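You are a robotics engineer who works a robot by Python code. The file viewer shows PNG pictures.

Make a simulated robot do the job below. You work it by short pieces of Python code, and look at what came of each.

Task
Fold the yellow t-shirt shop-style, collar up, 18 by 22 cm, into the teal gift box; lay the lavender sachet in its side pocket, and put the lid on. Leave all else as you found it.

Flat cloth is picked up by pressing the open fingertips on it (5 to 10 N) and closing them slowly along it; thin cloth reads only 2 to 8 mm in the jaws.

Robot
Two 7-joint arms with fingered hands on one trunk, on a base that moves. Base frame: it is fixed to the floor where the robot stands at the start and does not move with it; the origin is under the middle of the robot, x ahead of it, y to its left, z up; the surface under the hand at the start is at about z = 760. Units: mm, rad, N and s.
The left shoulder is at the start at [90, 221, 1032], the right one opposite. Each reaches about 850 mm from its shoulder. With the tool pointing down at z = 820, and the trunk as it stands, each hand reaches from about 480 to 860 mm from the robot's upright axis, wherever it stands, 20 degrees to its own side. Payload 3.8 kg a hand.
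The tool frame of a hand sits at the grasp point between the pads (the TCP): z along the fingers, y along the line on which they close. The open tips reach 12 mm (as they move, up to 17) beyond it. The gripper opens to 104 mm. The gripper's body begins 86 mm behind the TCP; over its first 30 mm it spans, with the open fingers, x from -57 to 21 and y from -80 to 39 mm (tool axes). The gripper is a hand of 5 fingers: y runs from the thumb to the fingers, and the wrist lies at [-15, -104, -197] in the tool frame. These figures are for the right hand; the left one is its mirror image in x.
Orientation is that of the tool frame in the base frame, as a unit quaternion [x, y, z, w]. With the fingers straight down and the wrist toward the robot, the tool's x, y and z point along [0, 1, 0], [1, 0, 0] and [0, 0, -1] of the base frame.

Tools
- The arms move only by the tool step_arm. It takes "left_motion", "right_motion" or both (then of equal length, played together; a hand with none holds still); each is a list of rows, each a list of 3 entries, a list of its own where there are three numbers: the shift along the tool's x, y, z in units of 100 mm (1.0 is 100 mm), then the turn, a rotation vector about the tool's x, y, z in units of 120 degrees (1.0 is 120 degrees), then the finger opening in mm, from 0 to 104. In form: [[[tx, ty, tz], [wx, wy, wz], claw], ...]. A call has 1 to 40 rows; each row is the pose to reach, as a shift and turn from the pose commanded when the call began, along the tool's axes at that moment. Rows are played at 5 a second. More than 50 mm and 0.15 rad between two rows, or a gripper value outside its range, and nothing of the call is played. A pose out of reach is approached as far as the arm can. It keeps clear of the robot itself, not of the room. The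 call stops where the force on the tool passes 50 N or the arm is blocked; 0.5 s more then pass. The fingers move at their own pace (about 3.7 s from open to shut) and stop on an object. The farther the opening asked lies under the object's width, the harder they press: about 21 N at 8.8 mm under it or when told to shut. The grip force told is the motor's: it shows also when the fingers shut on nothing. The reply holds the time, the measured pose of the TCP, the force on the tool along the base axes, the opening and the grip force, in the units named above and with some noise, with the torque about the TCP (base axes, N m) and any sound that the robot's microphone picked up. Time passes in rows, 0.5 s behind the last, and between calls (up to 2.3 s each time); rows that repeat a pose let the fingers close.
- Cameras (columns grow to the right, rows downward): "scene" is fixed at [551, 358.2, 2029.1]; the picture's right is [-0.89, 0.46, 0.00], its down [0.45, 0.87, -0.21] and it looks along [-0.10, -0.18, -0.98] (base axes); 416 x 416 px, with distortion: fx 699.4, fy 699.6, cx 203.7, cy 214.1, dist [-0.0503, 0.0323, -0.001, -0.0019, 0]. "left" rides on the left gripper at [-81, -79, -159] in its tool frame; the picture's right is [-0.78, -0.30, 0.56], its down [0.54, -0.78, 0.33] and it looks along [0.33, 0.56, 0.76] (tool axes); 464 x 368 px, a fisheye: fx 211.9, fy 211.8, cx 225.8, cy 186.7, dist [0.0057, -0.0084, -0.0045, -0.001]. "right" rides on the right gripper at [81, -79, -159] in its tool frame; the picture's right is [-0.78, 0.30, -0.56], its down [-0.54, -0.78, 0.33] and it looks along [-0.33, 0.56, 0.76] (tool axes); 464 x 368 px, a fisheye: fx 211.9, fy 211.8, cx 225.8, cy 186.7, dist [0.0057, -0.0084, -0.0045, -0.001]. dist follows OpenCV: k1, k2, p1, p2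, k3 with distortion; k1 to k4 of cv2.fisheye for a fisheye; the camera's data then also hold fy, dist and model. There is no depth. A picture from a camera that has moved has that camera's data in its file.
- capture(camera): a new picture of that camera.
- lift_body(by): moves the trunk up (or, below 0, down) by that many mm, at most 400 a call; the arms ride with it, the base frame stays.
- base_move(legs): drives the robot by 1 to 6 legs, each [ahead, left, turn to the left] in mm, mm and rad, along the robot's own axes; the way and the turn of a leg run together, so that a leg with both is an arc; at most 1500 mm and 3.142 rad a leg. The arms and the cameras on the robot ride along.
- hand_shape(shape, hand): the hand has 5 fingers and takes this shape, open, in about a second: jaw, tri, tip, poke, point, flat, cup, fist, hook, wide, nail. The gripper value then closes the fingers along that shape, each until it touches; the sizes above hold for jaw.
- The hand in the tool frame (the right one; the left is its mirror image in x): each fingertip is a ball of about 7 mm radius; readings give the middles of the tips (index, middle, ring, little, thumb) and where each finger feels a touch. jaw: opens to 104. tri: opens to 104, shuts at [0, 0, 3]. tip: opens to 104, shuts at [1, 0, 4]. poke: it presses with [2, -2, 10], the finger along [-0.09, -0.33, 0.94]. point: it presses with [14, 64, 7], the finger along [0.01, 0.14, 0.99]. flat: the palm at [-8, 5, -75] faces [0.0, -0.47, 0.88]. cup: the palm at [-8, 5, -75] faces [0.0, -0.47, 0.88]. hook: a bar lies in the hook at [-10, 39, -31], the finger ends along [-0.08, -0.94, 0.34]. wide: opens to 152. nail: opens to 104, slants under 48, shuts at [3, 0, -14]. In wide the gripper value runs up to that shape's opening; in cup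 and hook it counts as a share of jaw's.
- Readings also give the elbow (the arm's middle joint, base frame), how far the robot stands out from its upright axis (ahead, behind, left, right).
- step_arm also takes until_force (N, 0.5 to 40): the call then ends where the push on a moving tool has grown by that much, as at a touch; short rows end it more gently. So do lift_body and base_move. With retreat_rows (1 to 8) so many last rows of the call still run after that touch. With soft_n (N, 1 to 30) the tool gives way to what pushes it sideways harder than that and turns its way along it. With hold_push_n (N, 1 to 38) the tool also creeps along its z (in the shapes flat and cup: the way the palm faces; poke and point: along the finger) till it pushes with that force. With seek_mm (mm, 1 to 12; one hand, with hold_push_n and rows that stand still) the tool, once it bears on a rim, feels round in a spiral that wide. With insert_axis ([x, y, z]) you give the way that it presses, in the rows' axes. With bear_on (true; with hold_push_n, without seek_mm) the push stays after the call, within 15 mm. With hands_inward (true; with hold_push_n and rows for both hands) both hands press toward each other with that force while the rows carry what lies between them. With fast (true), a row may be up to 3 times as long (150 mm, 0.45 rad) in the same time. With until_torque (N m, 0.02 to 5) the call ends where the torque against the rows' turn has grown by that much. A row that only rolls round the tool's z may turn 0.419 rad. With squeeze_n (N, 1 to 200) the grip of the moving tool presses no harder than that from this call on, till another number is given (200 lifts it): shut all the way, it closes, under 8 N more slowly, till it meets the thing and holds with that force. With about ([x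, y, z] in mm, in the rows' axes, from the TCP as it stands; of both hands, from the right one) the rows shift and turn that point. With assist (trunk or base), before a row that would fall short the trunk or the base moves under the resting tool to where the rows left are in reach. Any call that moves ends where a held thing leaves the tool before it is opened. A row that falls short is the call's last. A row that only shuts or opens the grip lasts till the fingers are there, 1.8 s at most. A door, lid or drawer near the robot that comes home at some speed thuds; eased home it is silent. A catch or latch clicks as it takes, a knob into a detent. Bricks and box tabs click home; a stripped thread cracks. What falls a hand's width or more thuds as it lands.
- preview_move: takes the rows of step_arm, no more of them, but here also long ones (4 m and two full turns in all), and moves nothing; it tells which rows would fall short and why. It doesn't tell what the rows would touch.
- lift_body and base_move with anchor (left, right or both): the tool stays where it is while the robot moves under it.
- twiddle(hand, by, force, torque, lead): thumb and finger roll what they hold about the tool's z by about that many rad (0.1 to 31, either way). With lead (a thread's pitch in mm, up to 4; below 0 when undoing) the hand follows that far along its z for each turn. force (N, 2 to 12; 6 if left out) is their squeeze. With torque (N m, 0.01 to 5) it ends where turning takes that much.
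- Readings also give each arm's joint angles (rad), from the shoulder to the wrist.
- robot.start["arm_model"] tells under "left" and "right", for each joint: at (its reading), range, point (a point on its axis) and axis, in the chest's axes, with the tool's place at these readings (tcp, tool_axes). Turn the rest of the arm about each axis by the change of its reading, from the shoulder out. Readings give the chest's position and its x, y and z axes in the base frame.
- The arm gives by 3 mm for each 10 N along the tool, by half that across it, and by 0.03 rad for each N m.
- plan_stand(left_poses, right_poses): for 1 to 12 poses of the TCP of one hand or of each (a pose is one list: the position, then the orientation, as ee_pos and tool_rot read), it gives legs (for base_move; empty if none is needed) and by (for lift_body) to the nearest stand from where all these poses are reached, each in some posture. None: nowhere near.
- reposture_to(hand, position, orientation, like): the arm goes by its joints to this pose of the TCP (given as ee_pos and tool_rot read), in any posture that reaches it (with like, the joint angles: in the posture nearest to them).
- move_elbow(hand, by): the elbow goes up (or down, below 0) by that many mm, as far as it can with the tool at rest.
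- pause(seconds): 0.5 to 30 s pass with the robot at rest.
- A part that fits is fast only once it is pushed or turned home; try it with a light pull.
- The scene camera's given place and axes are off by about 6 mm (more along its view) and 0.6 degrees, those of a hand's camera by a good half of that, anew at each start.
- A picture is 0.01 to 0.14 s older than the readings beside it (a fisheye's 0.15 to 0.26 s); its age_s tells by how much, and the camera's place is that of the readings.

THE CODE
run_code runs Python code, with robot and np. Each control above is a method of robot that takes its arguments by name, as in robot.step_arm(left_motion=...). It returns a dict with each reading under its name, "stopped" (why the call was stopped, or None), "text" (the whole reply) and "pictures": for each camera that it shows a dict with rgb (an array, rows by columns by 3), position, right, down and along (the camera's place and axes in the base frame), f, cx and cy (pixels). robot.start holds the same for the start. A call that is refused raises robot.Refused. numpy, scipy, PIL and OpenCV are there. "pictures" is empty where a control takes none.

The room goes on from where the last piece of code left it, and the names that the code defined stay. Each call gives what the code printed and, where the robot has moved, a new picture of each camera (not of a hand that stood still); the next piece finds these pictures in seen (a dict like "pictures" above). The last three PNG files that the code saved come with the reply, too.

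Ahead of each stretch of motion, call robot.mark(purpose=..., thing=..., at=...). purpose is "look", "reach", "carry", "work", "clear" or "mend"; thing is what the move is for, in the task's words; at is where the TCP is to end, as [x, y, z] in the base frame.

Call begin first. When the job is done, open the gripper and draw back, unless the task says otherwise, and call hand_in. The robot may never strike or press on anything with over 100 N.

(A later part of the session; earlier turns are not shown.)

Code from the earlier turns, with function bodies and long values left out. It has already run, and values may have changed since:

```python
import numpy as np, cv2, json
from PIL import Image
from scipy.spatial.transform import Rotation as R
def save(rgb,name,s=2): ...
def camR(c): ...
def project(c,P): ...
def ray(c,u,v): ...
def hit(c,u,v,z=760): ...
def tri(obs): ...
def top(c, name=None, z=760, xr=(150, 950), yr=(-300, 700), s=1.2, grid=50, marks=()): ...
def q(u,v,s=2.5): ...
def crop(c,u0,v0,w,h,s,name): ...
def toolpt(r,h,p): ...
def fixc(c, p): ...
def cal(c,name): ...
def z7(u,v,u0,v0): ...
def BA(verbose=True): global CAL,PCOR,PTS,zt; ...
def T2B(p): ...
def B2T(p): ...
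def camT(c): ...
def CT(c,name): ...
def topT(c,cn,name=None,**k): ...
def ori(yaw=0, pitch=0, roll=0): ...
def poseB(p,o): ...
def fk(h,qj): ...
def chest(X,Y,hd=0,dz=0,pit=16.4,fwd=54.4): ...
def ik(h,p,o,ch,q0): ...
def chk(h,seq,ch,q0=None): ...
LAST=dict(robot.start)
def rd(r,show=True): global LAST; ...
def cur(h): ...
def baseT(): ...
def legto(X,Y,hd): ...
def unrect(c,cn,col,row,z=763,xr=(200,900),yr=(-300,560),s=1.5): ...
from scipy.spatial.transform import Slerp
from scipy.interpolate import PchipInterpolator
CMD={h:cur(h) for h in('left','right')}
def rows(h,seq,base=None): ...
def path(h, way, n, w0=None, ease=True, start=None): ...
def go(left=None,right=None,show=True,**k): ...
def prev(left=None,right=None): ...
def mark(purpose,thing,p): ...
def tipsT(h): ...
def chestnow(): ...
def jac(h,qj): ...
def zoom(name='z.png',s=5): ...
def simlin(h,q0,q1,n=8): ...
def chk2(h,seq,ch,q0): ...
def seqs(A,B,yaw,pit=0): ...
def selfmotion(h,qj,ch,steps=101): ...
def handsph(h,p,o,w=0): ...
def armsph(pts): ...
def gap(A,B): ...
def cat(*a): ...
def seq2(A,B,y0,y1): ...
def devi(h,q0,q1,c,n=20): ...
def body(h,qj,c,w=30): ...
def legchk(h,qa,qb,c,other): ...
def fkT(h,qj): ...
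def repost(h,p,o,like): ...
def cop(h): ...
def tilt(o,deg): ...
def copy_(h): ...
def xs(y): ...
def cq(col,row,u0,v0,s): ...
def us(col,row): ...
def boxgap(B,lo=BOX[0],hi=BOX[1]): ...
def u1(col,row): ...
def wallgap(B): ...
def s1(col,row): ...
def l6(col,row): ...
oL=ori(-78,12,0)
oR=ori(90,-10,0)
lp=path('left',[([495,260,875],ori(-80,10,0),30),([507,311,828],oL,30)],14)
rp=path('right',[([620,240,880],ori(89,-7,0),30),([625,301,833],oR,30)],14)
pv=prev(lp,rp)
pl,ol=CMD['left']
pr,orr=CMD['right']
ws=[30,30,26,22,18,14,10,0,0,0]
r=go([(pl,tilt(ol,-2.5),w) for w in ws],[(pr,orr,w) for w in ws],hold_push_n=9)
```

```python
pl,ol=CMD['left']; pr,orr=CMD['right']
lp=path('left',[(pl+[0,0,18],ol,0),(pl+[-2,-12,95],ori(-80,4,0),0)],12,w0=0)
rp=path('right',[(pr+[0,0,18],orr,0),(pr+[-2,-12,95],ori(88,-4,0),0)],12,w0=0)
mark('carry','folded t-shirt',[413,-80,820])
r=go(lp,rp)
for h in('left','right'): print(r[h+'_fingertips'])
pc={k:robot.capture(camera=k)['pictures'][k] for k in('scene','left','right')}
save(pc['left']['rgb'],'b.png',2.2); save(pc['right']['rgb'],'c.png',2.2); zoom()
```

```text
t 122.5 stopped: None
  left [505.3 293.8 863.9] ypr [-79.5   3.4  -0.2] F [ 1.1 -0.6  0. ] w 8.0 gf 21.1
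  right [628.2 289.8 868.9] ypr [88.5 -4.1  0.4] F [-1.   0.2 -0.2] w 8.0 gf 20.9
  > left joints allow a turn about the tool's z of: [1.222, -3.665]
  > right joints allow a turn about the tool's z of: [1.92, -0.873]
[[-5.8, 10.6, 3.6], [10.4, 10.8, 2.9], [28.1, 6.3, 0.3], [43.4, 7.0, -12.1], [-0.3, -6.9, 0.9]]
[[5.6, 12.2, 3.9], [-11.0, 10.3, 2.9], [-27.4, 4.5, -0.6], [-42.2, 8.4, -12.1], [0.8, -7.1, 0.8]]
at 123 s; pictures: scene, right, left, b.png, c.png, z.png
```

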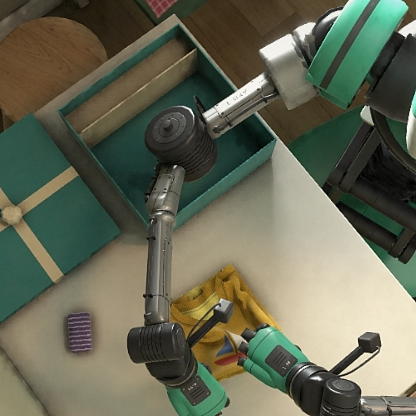

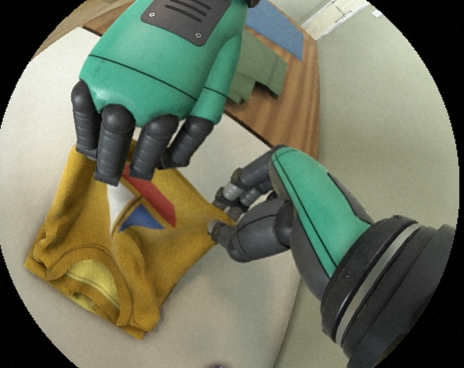

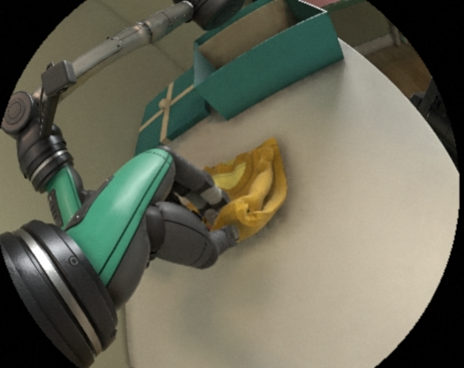

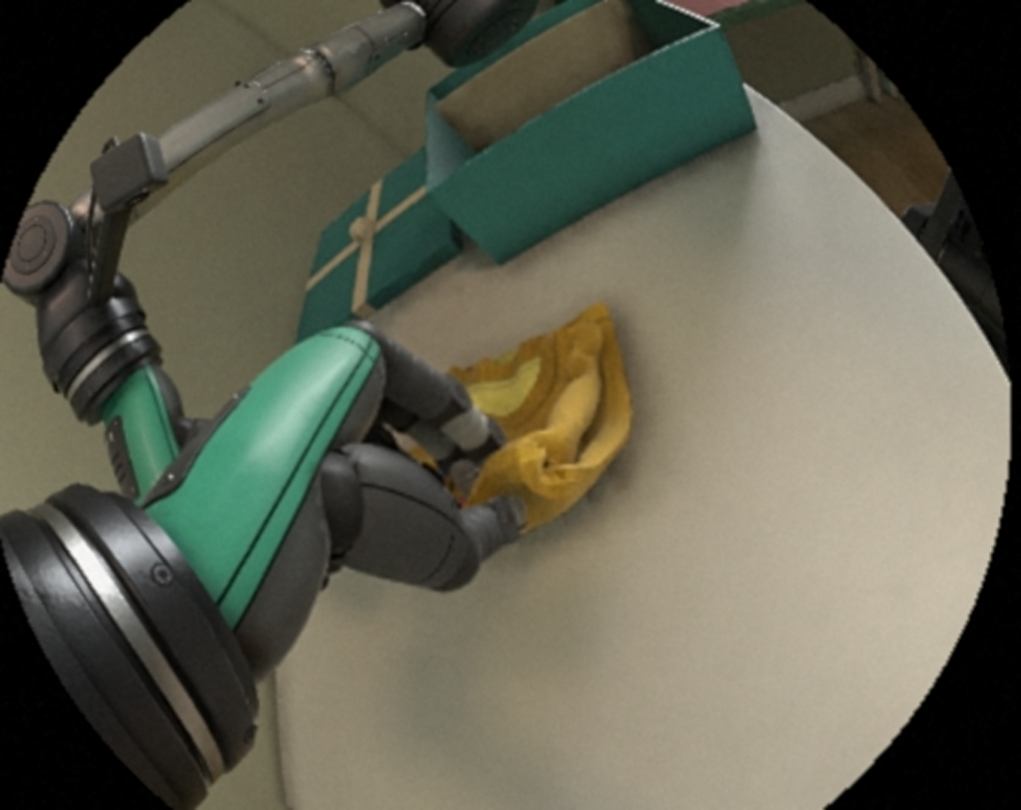

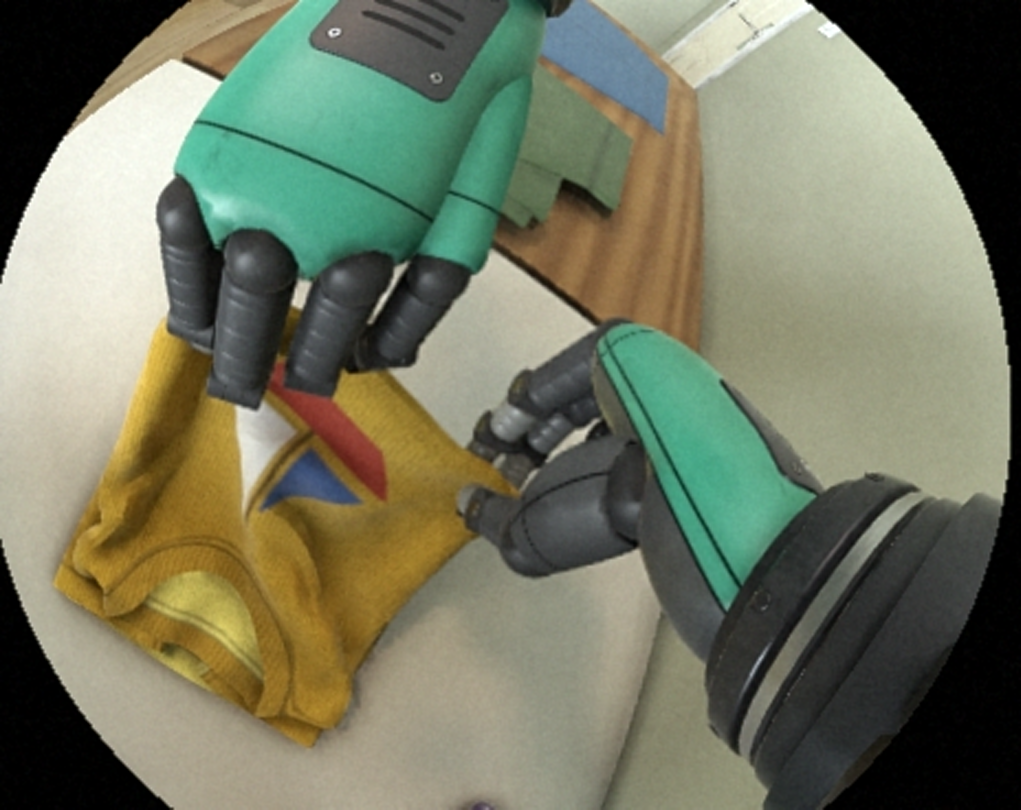

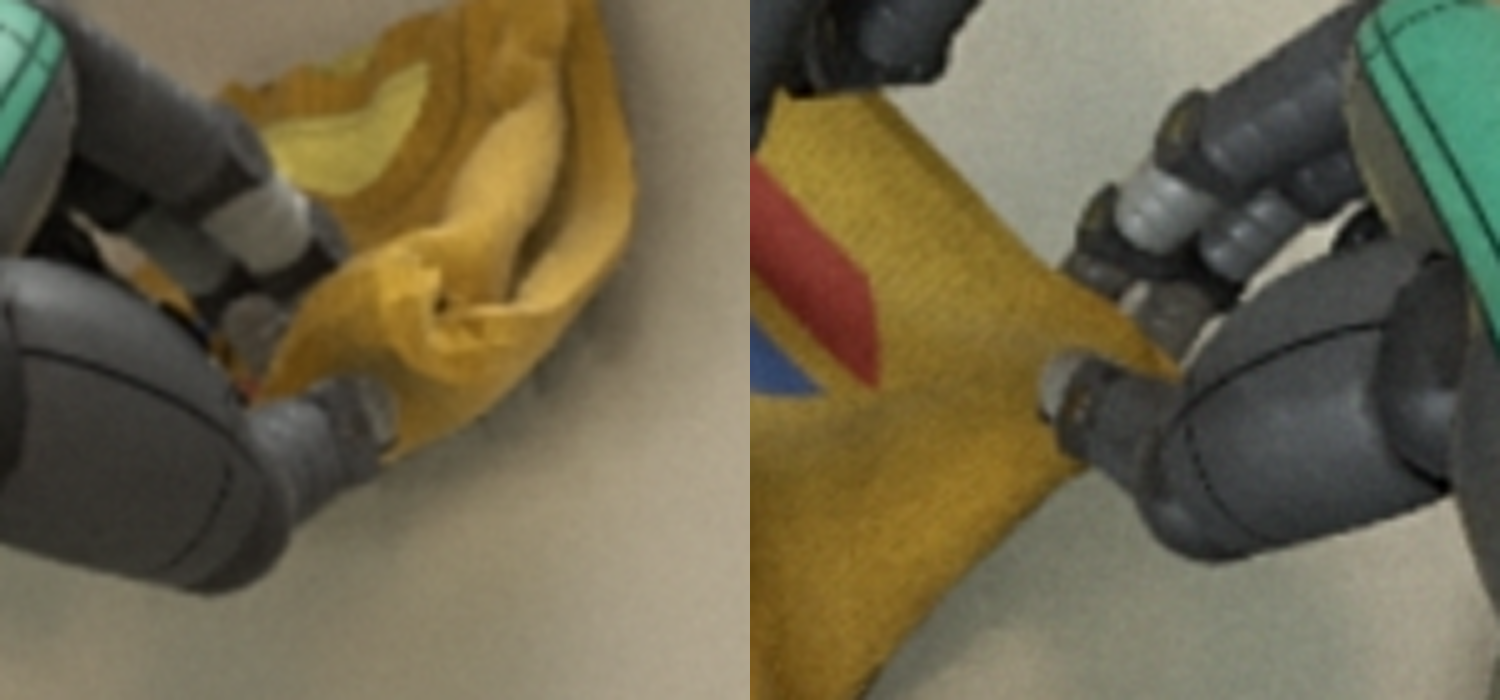

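```python
WALLS=[(np.array([279,29,760]),np.array([548,33,867])),(np.array([279,-246,760]),np.array([548,-242,867])),
       (np.array([278,-246,760]),np.array([282,33,867])),(np.array([545,-246,760]),np.array([549,33,867])),(np.array([279,-192,760]),np.array([548,-188,857]))]
def pair(mid,phi,sp,oL,oR,w=0,dzr=5):
    t=np.array([np.sin(np.radians(phi)),-np.cos(np.radians(phi)),0]); m=np.array(mid,float)
    return (m-t*sp/2,oL,w),(m+t*sp/2+[0,0,dzr],oR,w)
for h_ in(40,50,60):
  for yl,yr_,pl_,pr_,rl,rr in[(-150,18,-5,0,5,0),(-150,18,-12,0,8,-4),(-155,12,-8,0,8,-6),(-158,10,-5,0,10,-10),(-145,22,-12,-5,7,-3)]:
    a,b=pair([475,-79.5,762+h_],0,119,ori(yl,pl_,rl),ori(yr_,pr_,rr),26)
    A=handsph('left',*a);B=handsph('right',*b); print(h_,(yl,yr_,pl_,pr_,rl,rr),round(wallgap(A)),round(wallgap(B)),round(gap(A,B)))
qL=LAST['left_joint angles']; qR=LAST['right_joint angles']
seq=[pair([440,-85,1095],32,120,ori(-126),ori(44)),pair([345,-80,1060],0,119,ori(-150),ori(18)),pair([345,-80,955],0,119,ori(-150),ori(18)),pair([475,-80,815],0,119,ori(-152,-8,8),ori(15,0,-5))]
for X,Y,hd in [(-70,60,-12),(-70,40,-15),(-100,40,-15),(-100,20,-10)]:
    c=chest(X,Y,hd); a=chk2('left',[s[0][:2] for s in seq],c,qL); b=chk2('right',[s[1][:2] for s in seq],c,qR)
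    print((X,Y,hd),a[0],[float(x) for x in a[1]],b[0],[float(x) for x in b[1]],a[2][1],b[2][1])
```

```text
40 (-150, 18, -5, 0, 5, 0) 11 7 37
40 (-150, 18, -12, 0, 8, -4) 12 9 33
40 (-155, 12, -8, 0, 8, -6) 13 6 35
40 (-158, 10, -5, 0, 10, -10) 11 6 35
40 (-145, 22, -12, -5, 7, -3) 10 12 30
50 (-150, 18, -5, 0, 5, 0) 11 7 37
50 (-150, 18, -12, 0, 8, -4) 12 9 33
50 (-155, 12, -8, 0, 8, -6) 13 6 35
50 (-158, 10, -5, 0, 10, -10) 13 6 35
50 (-145, 22, -12, -5, 7, -3) 10 12 30
60 (-150, 18, -5, 0, 5, 0) 11 8 37
60 (-150, 18, -12, 0, 8, -4) 13 9 33
60 (-155, 12, -8, 0, 8, -6) 14 6 35
60 (-158, 10, -5, 0, 10, -10) 13 6 35
60 (-145, 22, -12, -5, 7, -3) 11 12 30
(-70, 60, -12) [0, 0, 0, 0] [0.32, 0.26, 0.41, 0.53] [0, 0, 0, 0] [0.51, 0.4, 0.19, 0.57] [2.1, 0.4, -1.3, 1.5, 2.4, -1.7, -1.1] [2.3, 1.0, -1.3, 2.1, 1.7, -1.5, 0.7]
(-70, 40, -15) [0, 0, 0, 0] [0.31, 0.26, 0.41, 0.53] [0, 0, 0, 0] [0.53, 0.44, 0.23, 0.62] [2.1, 0.6, -1.3, 1.6, 2.4, -1.7, -1.1] [2.3, 0.9, -1.3, 2.1, 1.7, -1.5, 0.7]
(-100, 40, -15) [0, 0, 0, 0] [0.28, 0.23, 0.38, 0.5] [0, 0, 0, 0] [0.52, 0.54, 0.34, 0.76] [2.2, 0.6, -1.3, 1.5, 2.5, -1.8, -1.2] [2.3, 0.8, -1.3, 2.0, 1.7, -1.4, 0.7]
(-100, 20, -10) [0, 0, 0, 0] [0.26, 0.2, 0.36, 0.48] [0, 0, 0, 0] [0.52, 0.47, 0.27, 0.67] [2.2, 0.5, -1.4, 1.4, 2.5, -1.8, -1.2] [2.3, 0.9, -1.3, 2.0, 1.7, -1.5, 0.7]
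at 123 s; pictures: none, as the robot has not moved
```

```python
def pairpath(way,n,w=0):
    # way: list of (mid,phi,spacing,oL,oR); starts from the commanded poses
    a,b=CMD['left'][0],CMD['right'][0]; d=b-a
    dz=b[2]-a[2]; m0=np.r_[(a+b)[:2]/2,a[2]]; ph0=np.degrees(np.arctan2(d[0],-d[1])); sp0=np.hypot(d[0],d[1])
    V=np.array([np.r_[m0,ph0,sp0,dz]]+[np.r_[x[0],x[1],x[2],5] for x in way],float)
    dd=np.linalg.norm(np.diff(V[:,:3],axis=0),axis=1)+1.5*np.abs(np.diff(V[:,3])); s=np.r_[0,np.cumsum(dd)]; s/=s[-1]
    u=np.arange(1,n+1)/n; u=np.clip(0.4*u+0.6*(1-np.cos(np.pi*u))/2,0,1)
    U=PchipInterpolator(s,V)(u); OL=Slerp(s,R.concatenate([CMD['left'][1]]+[x[3] for x in way]))(u); OR=Slerp(s,R.concatenate([CMD['right'][1]]+[x[4] for x in way]))(u)
    pr_=[pair(U[i,:3],U[i,3],U[i,4],OL[i],OR[i],w,U[i,5]) for i in range(n)]
    return [p[0] for p in pr_],[p[1] for p in pr_]
lp,rp=pairpath([([560,280,970],86,121,ori(-82,0),ori(87,0)),([525,295,1100],62,120,ori(-98,0),ori(71,0))],18)
print([round(gap(handsph('left',*a),handsph('right',*b))) for a,b in zip(lp,rp)])
pv=prev(lp,rp)
if 'every row is in reach' in pv['text']:
    r=go(lp,rp)
    pc={k:robot.capture(camera=k)['pictures'][k] for k in('scene','left','right')}
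    save(pc['left']['rgb'],'b.png',2.2); save(pc['right']['rgb'],'c.png',2.2)
    for h in('left','right'): print(LAST[h+'_joint angles'],B2T(LAST[h+'_elbow']).round())
```

```text
[45, 44, 44, 44, 43, 42, 42, 41, 42, 41, 41, 40, 39, 39, 38, 37, 37, 36]
every row is in reach
left fingertips at the last pose, as now bent (base frame): [[400.0, 394.0, 1096.0], [416.0, 394.0, 1097.0], [433.0, 400.0, 1099.0], [448.0, 400.0, 1112.0], [404.0, 412.0, 1099.0]]
right fingertips at the last pose, as now bent (base frame): [[513.0, 380.0, 1101.0], [531.0, 378.0, 1101.0], [547.0, 369.0, 1105.0], [562.0, 369.0, 1117.0], [517.0, 361.0, 1104.0]]
t 127.1 stopped: None
  left [ 472.5  323.7 1100.2] ypr [-98.1   0.    0.1] F [ 1.4 -1.4 -0.1] w 7.3 gf 21.0
  right [ 577.5  267.2 1104.7] ypr [70.8  0.3  0. ] F [-1.4  1.4 -0.3] w 4.5 gf 20.8
  > left joints allow a turn about the tool's z of: [0.349, -3.316]
  > right joints allow a turn about the tool's z of: [2.094, -1.047]
[2.129, 0.183, -1.122, 1.014, 2.154, -1.801, -0.934] [ 247.  541. 1124.]
[1.923, 0.571, -0.813, 1.391, 1.52, -1.71, -0.059] [ 434.  -39. 1071.]
at 128 s; pictures: scene, right, left, b.png, c.png
```

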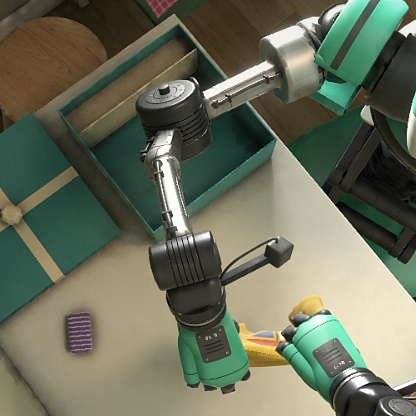

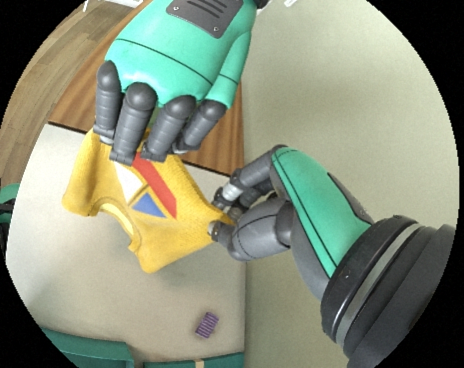

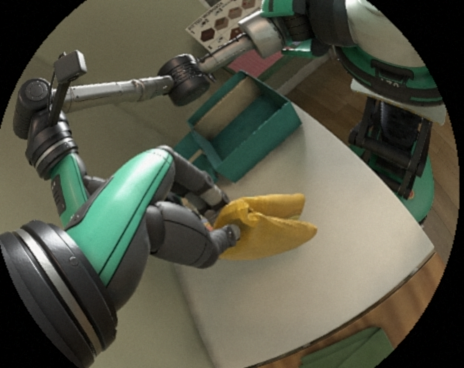

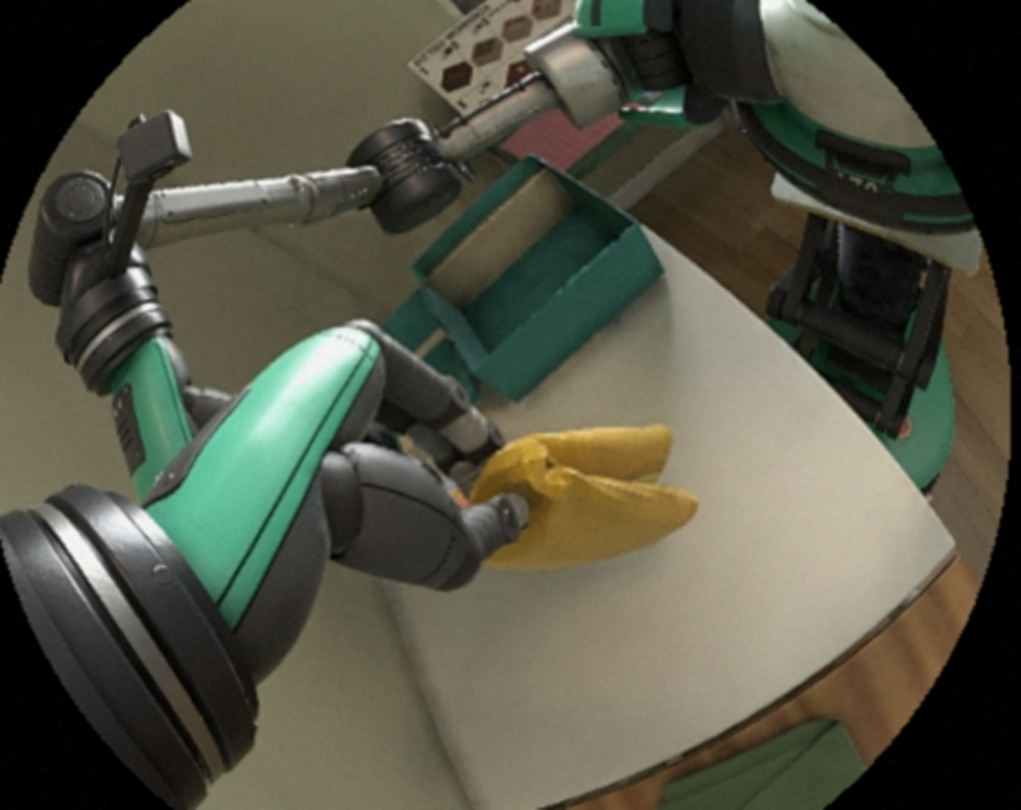

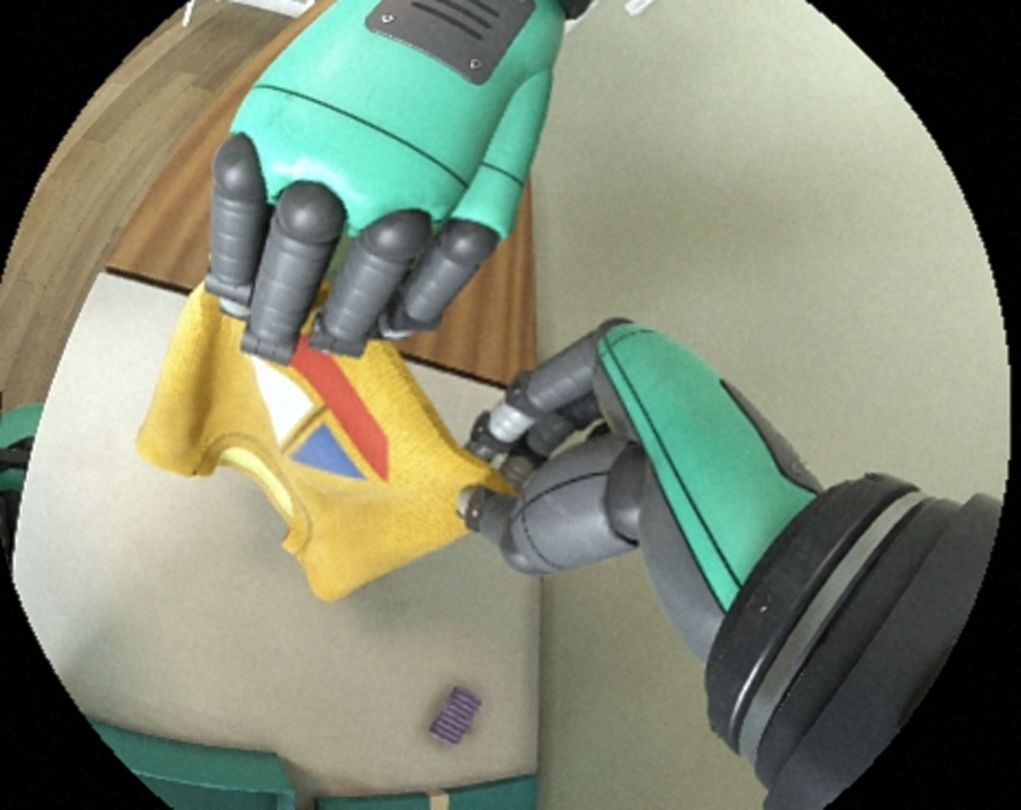

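```python
cl,cr,cs=[CT(pc[k],k) for k in('left','right','scene')]
print('near shoulder',tri([(cl,*l6(668,436)),(cr,*l6(143,450))]))
lp,rp=pairpath([([525,295,1101],62,115,CMD['left'][1],CMD['right'][1])],2)
r=go(lp,rp)
lg=legto(-90,50,-14); print(lg)
r=rd(robot.base_move(legs=[lg])); print(baseT())
for k in('left','right'): CMD[k]=cur(k)
pc={k:robot.capture(camera=k)['pictures'][k] for k in('scene','left','right')}
save(pc['left']['rgb'],'b.png',2.2); save(pc['right']['rgb'],'c.png',2.2); save(pc['scene']['rgb'],'a.png',2.5)
```

```text
near shoulder (array([413.3, 286.6, 943.2]), [[-1.2, 2.0], [-2.3, 0.1]])
t 128.5 stopped: None
  left [ 474.3  321.6 1101. ] ypr [-98.1  -0.1   0.1] F [ 0.6 -0.5 -0.2] w 7.3 gf 20.9
  right [ 575.1  267.4 1105.3] ypr [70.8  0.3  0. ] F [-0.6  0.7 -0.5] w 4.5 gf 21.5
  > left joints allow a turn about the tool's z of: [0.349, -3.316]
  > right joints allow a turn about the tool's z of: [2.094, -1.047]
[-84.15393581501102, -126.71946459777435, -0.5903411945678072]
t 131.4 stopped: None
  left [ 395.3  -98.9 1101. ] ypr [-132.    -0.1    0.1] F [ 0.4 -1.3  0.1] w 3.8 gf 21.0
  right [ 448.7 -199.5 1105.4] ypr [36.9  0.1  0. ] F [-0.1  1.2 -0.4] w 4.5 gf 20.8
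(np.float64(-91.27291118115811), np.float64(56.45312820842104), np.float64(-13.980450991271857))
at 132 s; pictures: scene, right, left, b.png, c.png, a.png
```

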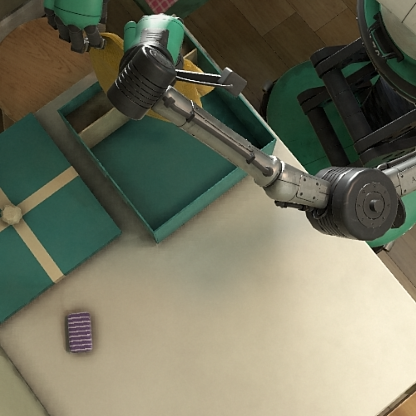

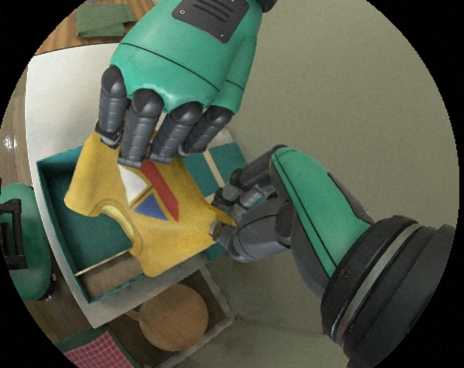

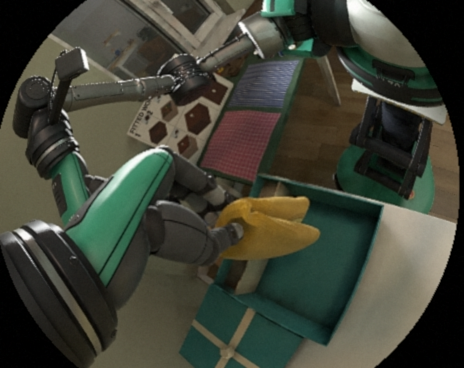

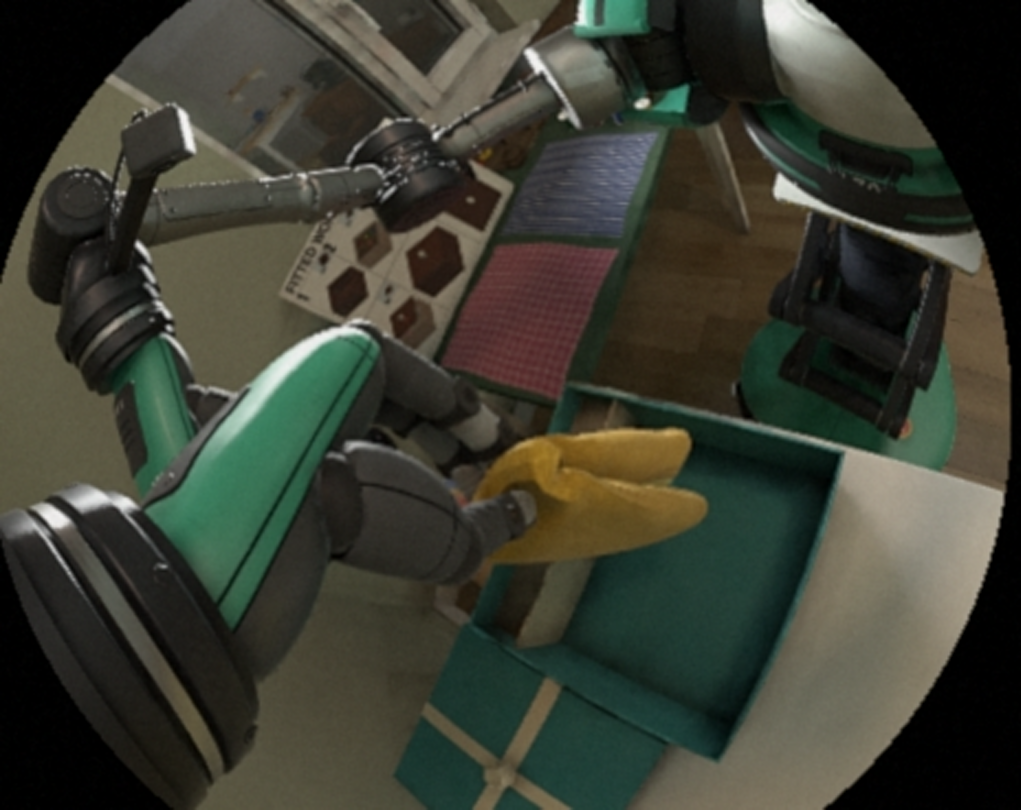

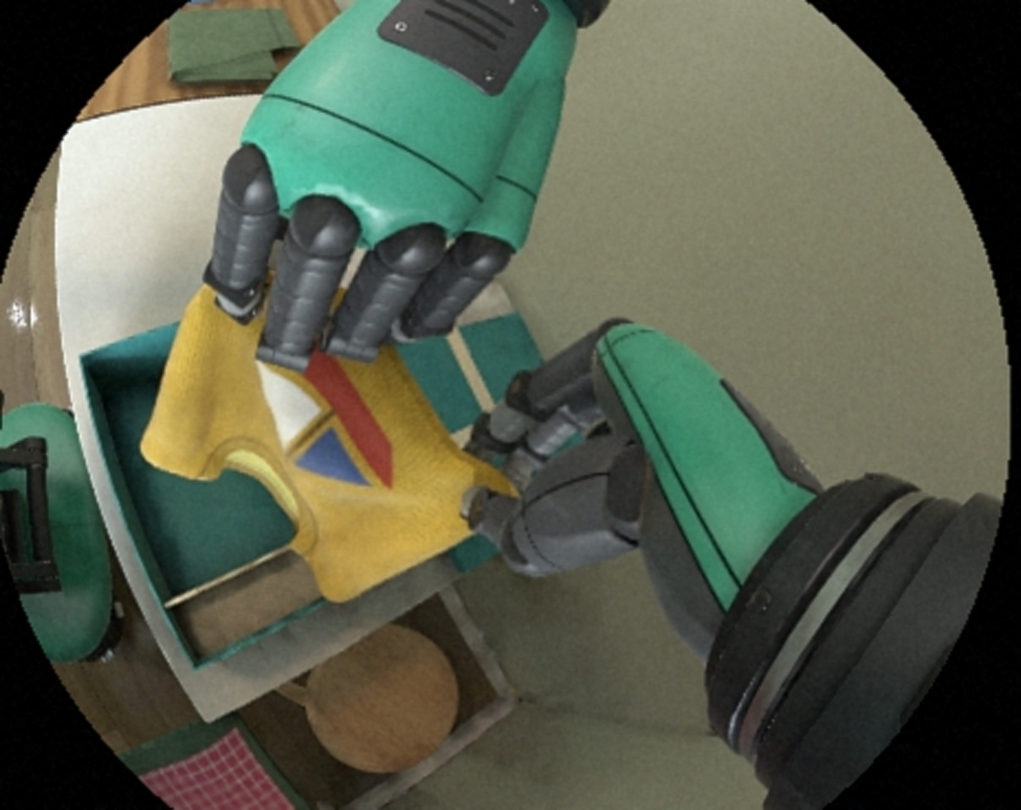

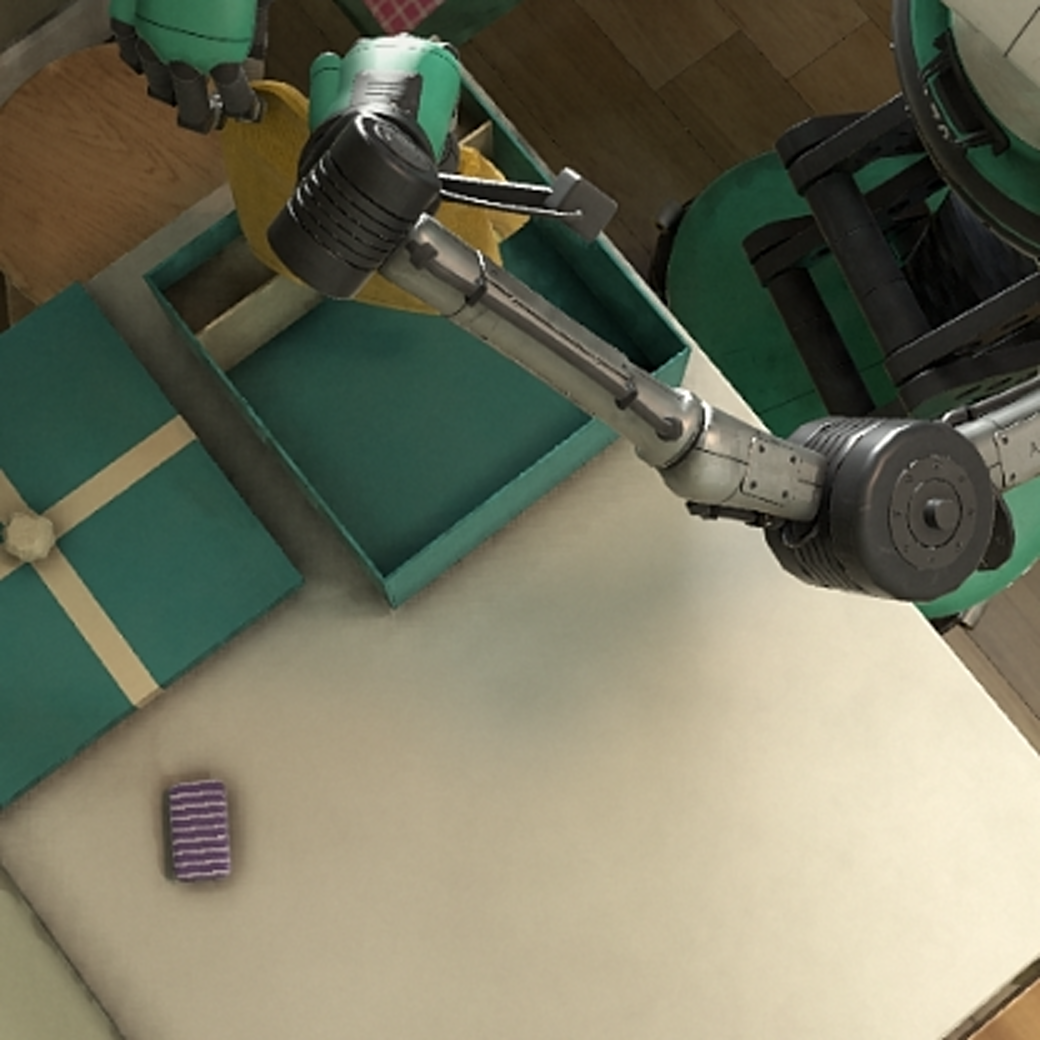

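```python
lp,rp=pairpath([([395,-90,1090],4,112,ori(-146,0,0),ori(20,0,0)),([378,-80,1030],0,111,ori(-149,-3,3),ori(18,-1,-1))],14)
print([round(gap(handsph('left',*a),handsph('right',*b))) for a,b in zip(lp,rp)])
pv=prev(lp,rp)
if 'every row is in reach' in pv['text']:
    mark('carry','folded t-shirt',[478,-80,812])
    r=go(lp,rp)
    pc={k:robot.capture(camera=k)['pictures'][k] for k in('scene','left','right')}
    crop(pc['left'],180,130,250,238,4,'b.png'); crop(pc['right'],20,90,260,250,4,'c.png'); crop(pc['scene'],40,0,250,250,4,'a.png')
    for h in('left','right'): print(LAST[h+'_joint angles'],B2T(LAST[h+'_elbow']).round())
```

```text
[30, 29, 28, 27, 27, 26, 26, 26, 26, 26, 25, 25, 25, 25]
every row is in reach
left fingertips at the last pose, as now bent (base frame): [[364.0, 42.0, 1024.0], [378.0, 31.0, 1026.0], [392.0, 22.0, 1030.0], [400.0, 10.0, 1044.0], [380.0, 52.0, 1028.0]]
right fingertips at the last pose, as now bent (base frame): [[401.0, -53.0, 1031.0], [411.0, -69.0, 1031.0], [413.0, -87.0, 1035.0], [422.0, -99.0, 1048.0], [390.0, -68.0, 1034.0]]
t 137.8 stopped: None
  left [ 377.2  -25.1 1030.1] ypr [-148.8   -2.6    3.1] F [-1.  -1.9  0.3] w 1.8 gf 20.7
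  right [ 377.5 -135.4 1034.7] ypr [17.9 -0.8 -1. ] F [ 1.   2.2 -0.4] w 4.5 gf 20.9
  > left joints allow a turn about the tool's z of: [1.396, -3.491]
  > right joints allow a turn about the tool's z of: [2.094, -2.094]
[1.967, 0.449, -1.136, 1.422, 2.197, -1.817, -1.15] [ 340.  284. 1077.]
[1.791, 0.686, -0.871, 1.974, 1.361, -1.712, 0.613] [ 140. -399. 1037.]
at 138 s; pictures: scene, right, left, b.png, c.png, a.png
```

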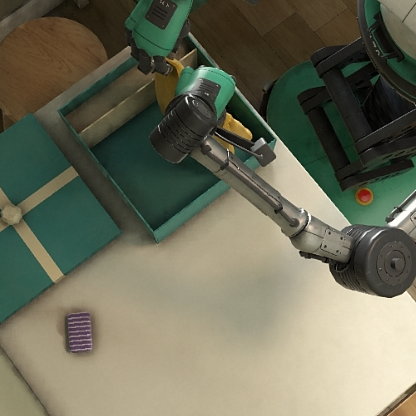

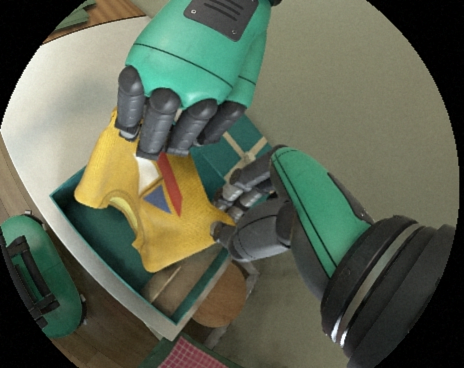

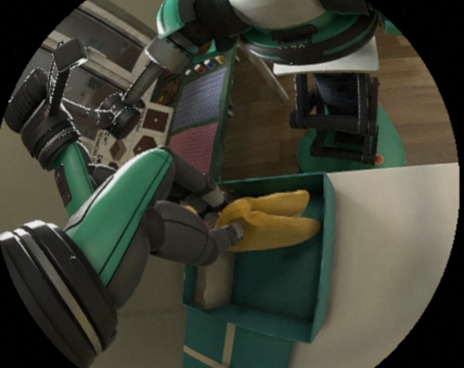

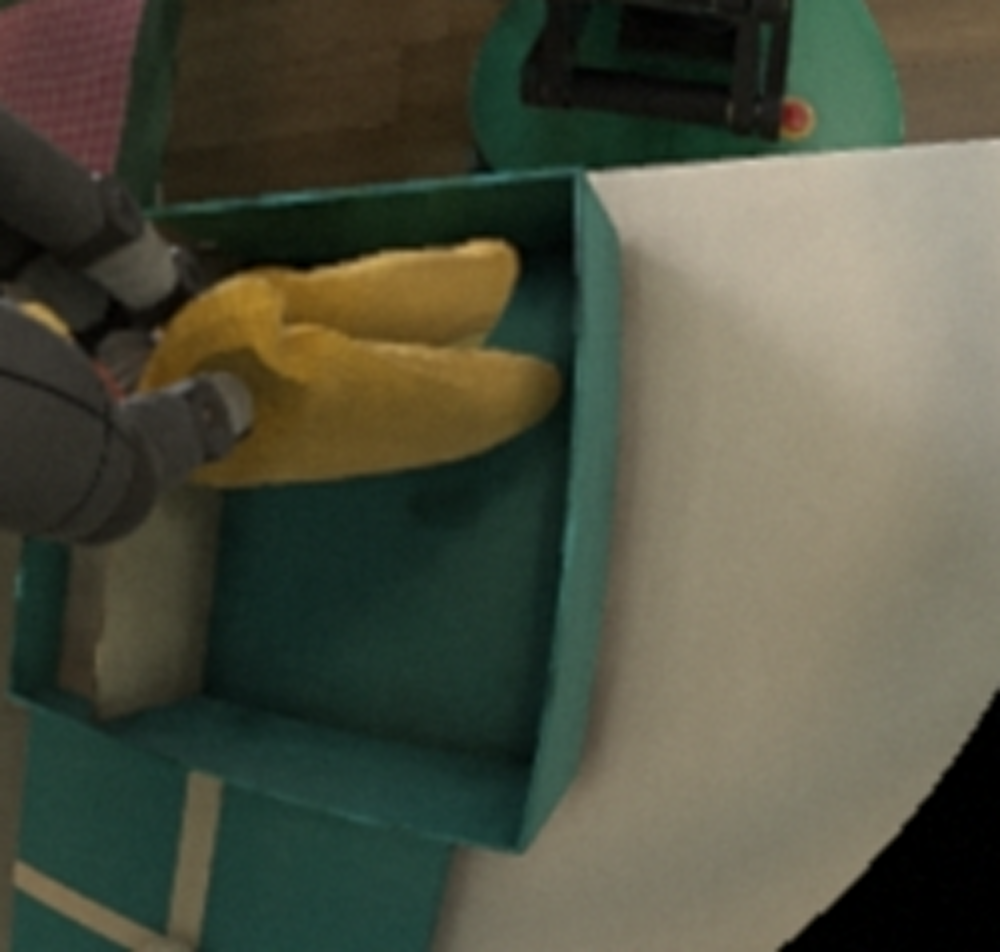

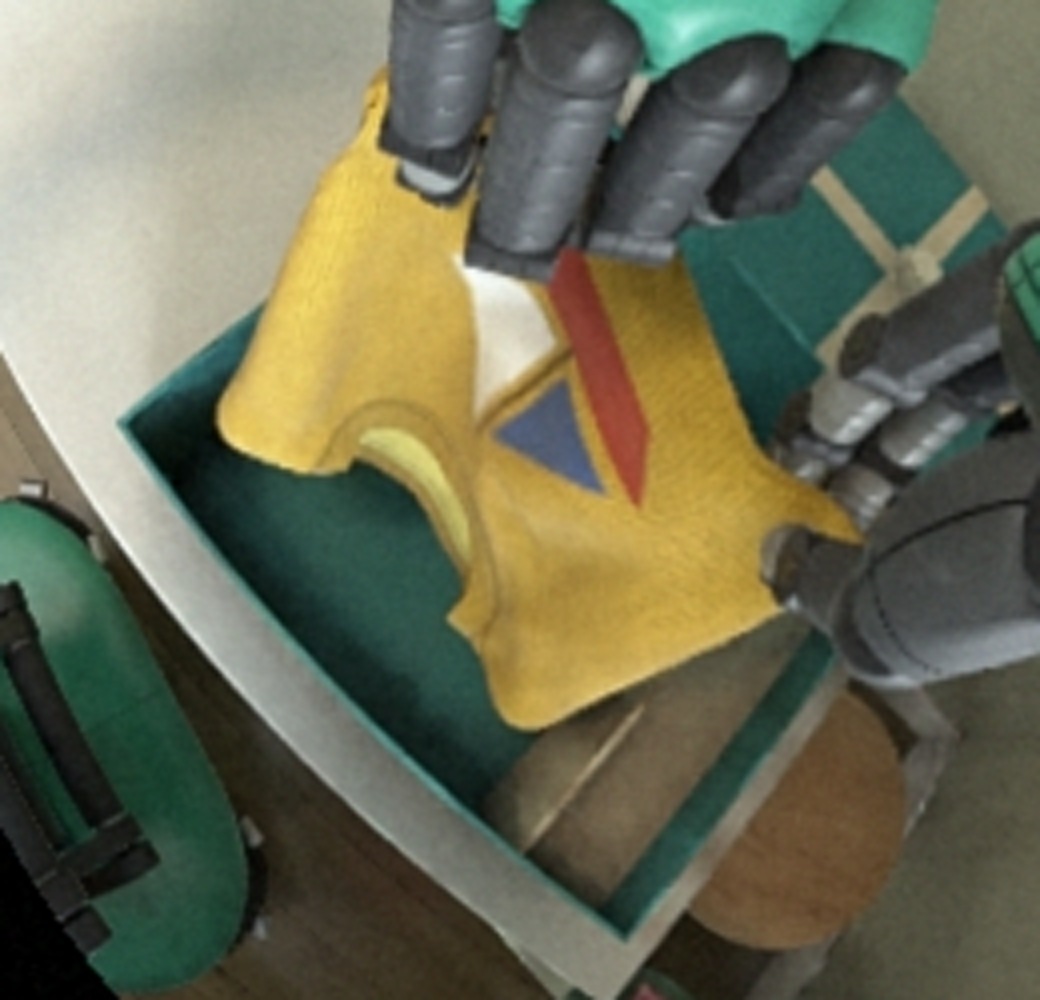

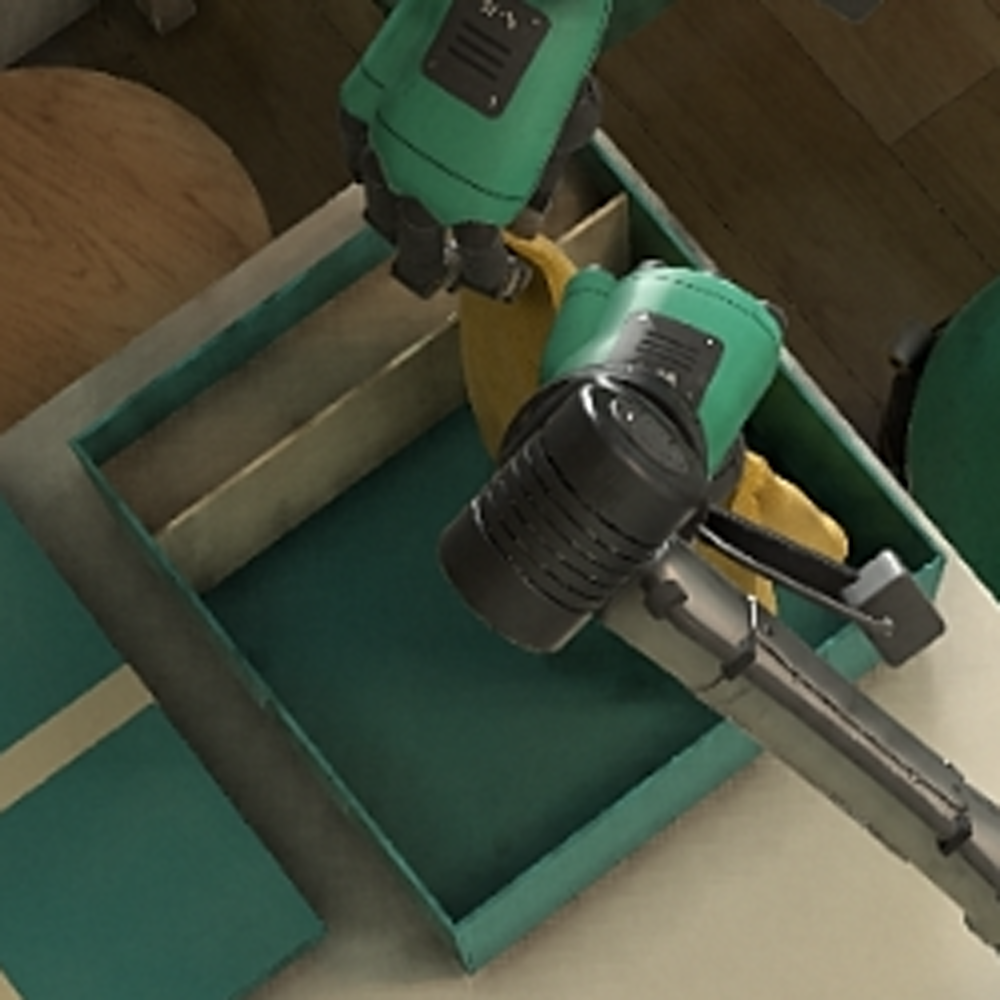

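```python
cl,cr,cs=[CT(pc[k],k) for k in('left','right','scene')]
lq=lambda a,b:cq(a,b,180,130,4); rq=lambda a,b:cq(a,b,20,90,4)
print('shoulder L',tri([(cl,*lq(512,252)),(cr,*rq(224,425)),(cs,*s1(845,545))]))
print('hem L',tri([(cl,*lq(558,378)),(cs,*s1(776,612))]))
print('shoulder R',hit(cr,*rq(520,725),875).round(),hit(cr,*rq(520,725),860).round())
print('box by left',[hit(cl,*lq(*p),865).round() for p in[(582,172),(520,852),(10,693)]])
print('box by right',[hit(cr,*rq(*p),865).round() for p in[(120,424),(627,940)]])
print('box by left @860',[hit(cl,*lq(*p),860).round() for p in[(582,172),(520,852),(10,693)]])
print('box by right @870',[hit(cr,*rq(*p),870).round() for p in[(120,424),(627,940)]])
for sp in(106,109):
  for yl,yr_,pl_,pr_,rl,rr in[(-150,18,-12,-5,6,-4),(-158,12,-10,-3,6,-4),(-162,10,-8,0,6,-6),(-158,14,-14,0,4,-4),(-165,6,-8,0,6,-8)]:
    a,b=pair([478,-79.5,762+48],0,sp,ori(yl,pl_,rl),ori(yr_,pr_,rr),24)
    A=handsph('left',*a);B=handsph('right',*b); print(sp,(yl,yr_,pl_,pr_,rl,rr),round(wallgap(A)),round(wallgap(B)),round(gap(A,B)))
```

```text
shoulder L (array([313.6,   2.7, 875. ]), [[-1.9, 0.5], [-1.9, 0.1], [-0.4, 1.3]])
hem L (array([368.8,  30.3, 944.8]), [[-7.2, 0.6], [3.5, 3.9]])
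shoulder R [ 325. -154.  875.] [ 327. -157.  860.]
box by left [array([280.,  32., 865.]), array([545.,  32., 865.]), array([ 543., -241.,  865.])]
box by right [array([283.,  31., 865.]), array([ 287., -248.,  865.])]
box by left @860 [array([278.,  31., 860.]), array([548.,  31., 860.]), array([ 545., -246.,  860.])]
box by right @870 [array([283.,  29., 870.]), array([ 287., -246.,  870.])]
106 (-150, 18, -12, -5, 6, -4) 18 12 20
106 (-158, 12, -10, -3, 6, -4) 14 12 26
106 (-162, 10, -8, 0, 6, -6) 11 11 24
106 (-158, 14, -14, 0, 4, -4) 17 13 22
106 (-165, 6, -8, 0, 6, -8) 11 10 21
109 (-150, 18, -12, -5, 6, -4) 18 12 23
109 (-158, 12, -10, -3, 6, -4) 14 10 29
109 (-162, 10, -8, 0, 6, -6) 11 10 27
109 (-158, 14, -14, 0, 4, -4) 17 11 25
109 (-165, 6, -8, 0, 6, -8) 11 9 23
at 138 s; pictures: none, as the robot has not moved
```

```python
oL=ori(-158,-10,5); oR=ori(13,-2,-4)
lp,rp=pairpath([([354,-81,988],0,106,ori(-156,-6,4),ori(14,-1,-3)),([352,-81,950],0,106,oL,oR),([376,-80.5,900],0,106,oL,oR),([418,-80,852],0,106,oL,oR)],18)
print([round(gap(handsph('left',*a),handsph('right',*b))) for a,b in zip(lp,rp)])
print([round(min(wallgap(handsph('left',*a)),wallgap(handsph('right',*b)))) for a,b in zip(lp,rp)])
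pv=prev(lp,rp)
if 'every row is in reach' in pv['text']:
    r=go(lp,rp)
    pc={k:robot.capture(camera=k)['pictures'][k] for k in('scene','left','right')}
    save(pc['left']['rgb'],'b.png',2.2); save(pc['right']['rgb'],'c.png',2.2); topT(pc['scene'],'scene','a.png',z=785,xr=(250,580),yr=(-270,60),s=3,grid=20)
```

```text
[24, 23, 22, 21, 21, 22, 23, 24, 24, 24, 24, 24, 24, 24, 24, 24, 24, 24]
[155, 149, 142, 133, 123, 111, 98, 86, 74, 64, 56, 46, 38, 31, 27, 21, 17, 15]
every row is in reach
left fingertips at the last pose, as now bent (base frame): [[404.0, 48.0, 845.0], [416.0, 36.0, 848.0], [426.0, 24.0, 852.0], [432.0, 11.0, 867.0], [421.0, 57.0, 851.0]]
right fingertips at the last pose, as now bent (base frame): [[441.0, -44.0, 852.0], [450.0, -61.0, 853.0], [450.0, -79.0, 859.0], [458.0, -91.0, 872.0], [430.0, -59.0, 856.0]]
t 142.9 stopped: None
  left [417.3 -27.3 851.6] ypr [-158.   -10.3    5.1] F [-0.4 -0.9  0.3] w 1.4 gf 21.2
  right [ 417.8 -133.9  857.2] ypr [13.1 -2.1 -3.9] F [0.3 1.  0.1] w 4.5 gf 20.7
  > left joints allow a turn about the tool's z of: [1.571, -3.491]
  > right joints allow a turn about the tool's z of: [1.571, -3.316]
at 143 s; pictures: scene, right, left, b.png, c.png, a.png
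```

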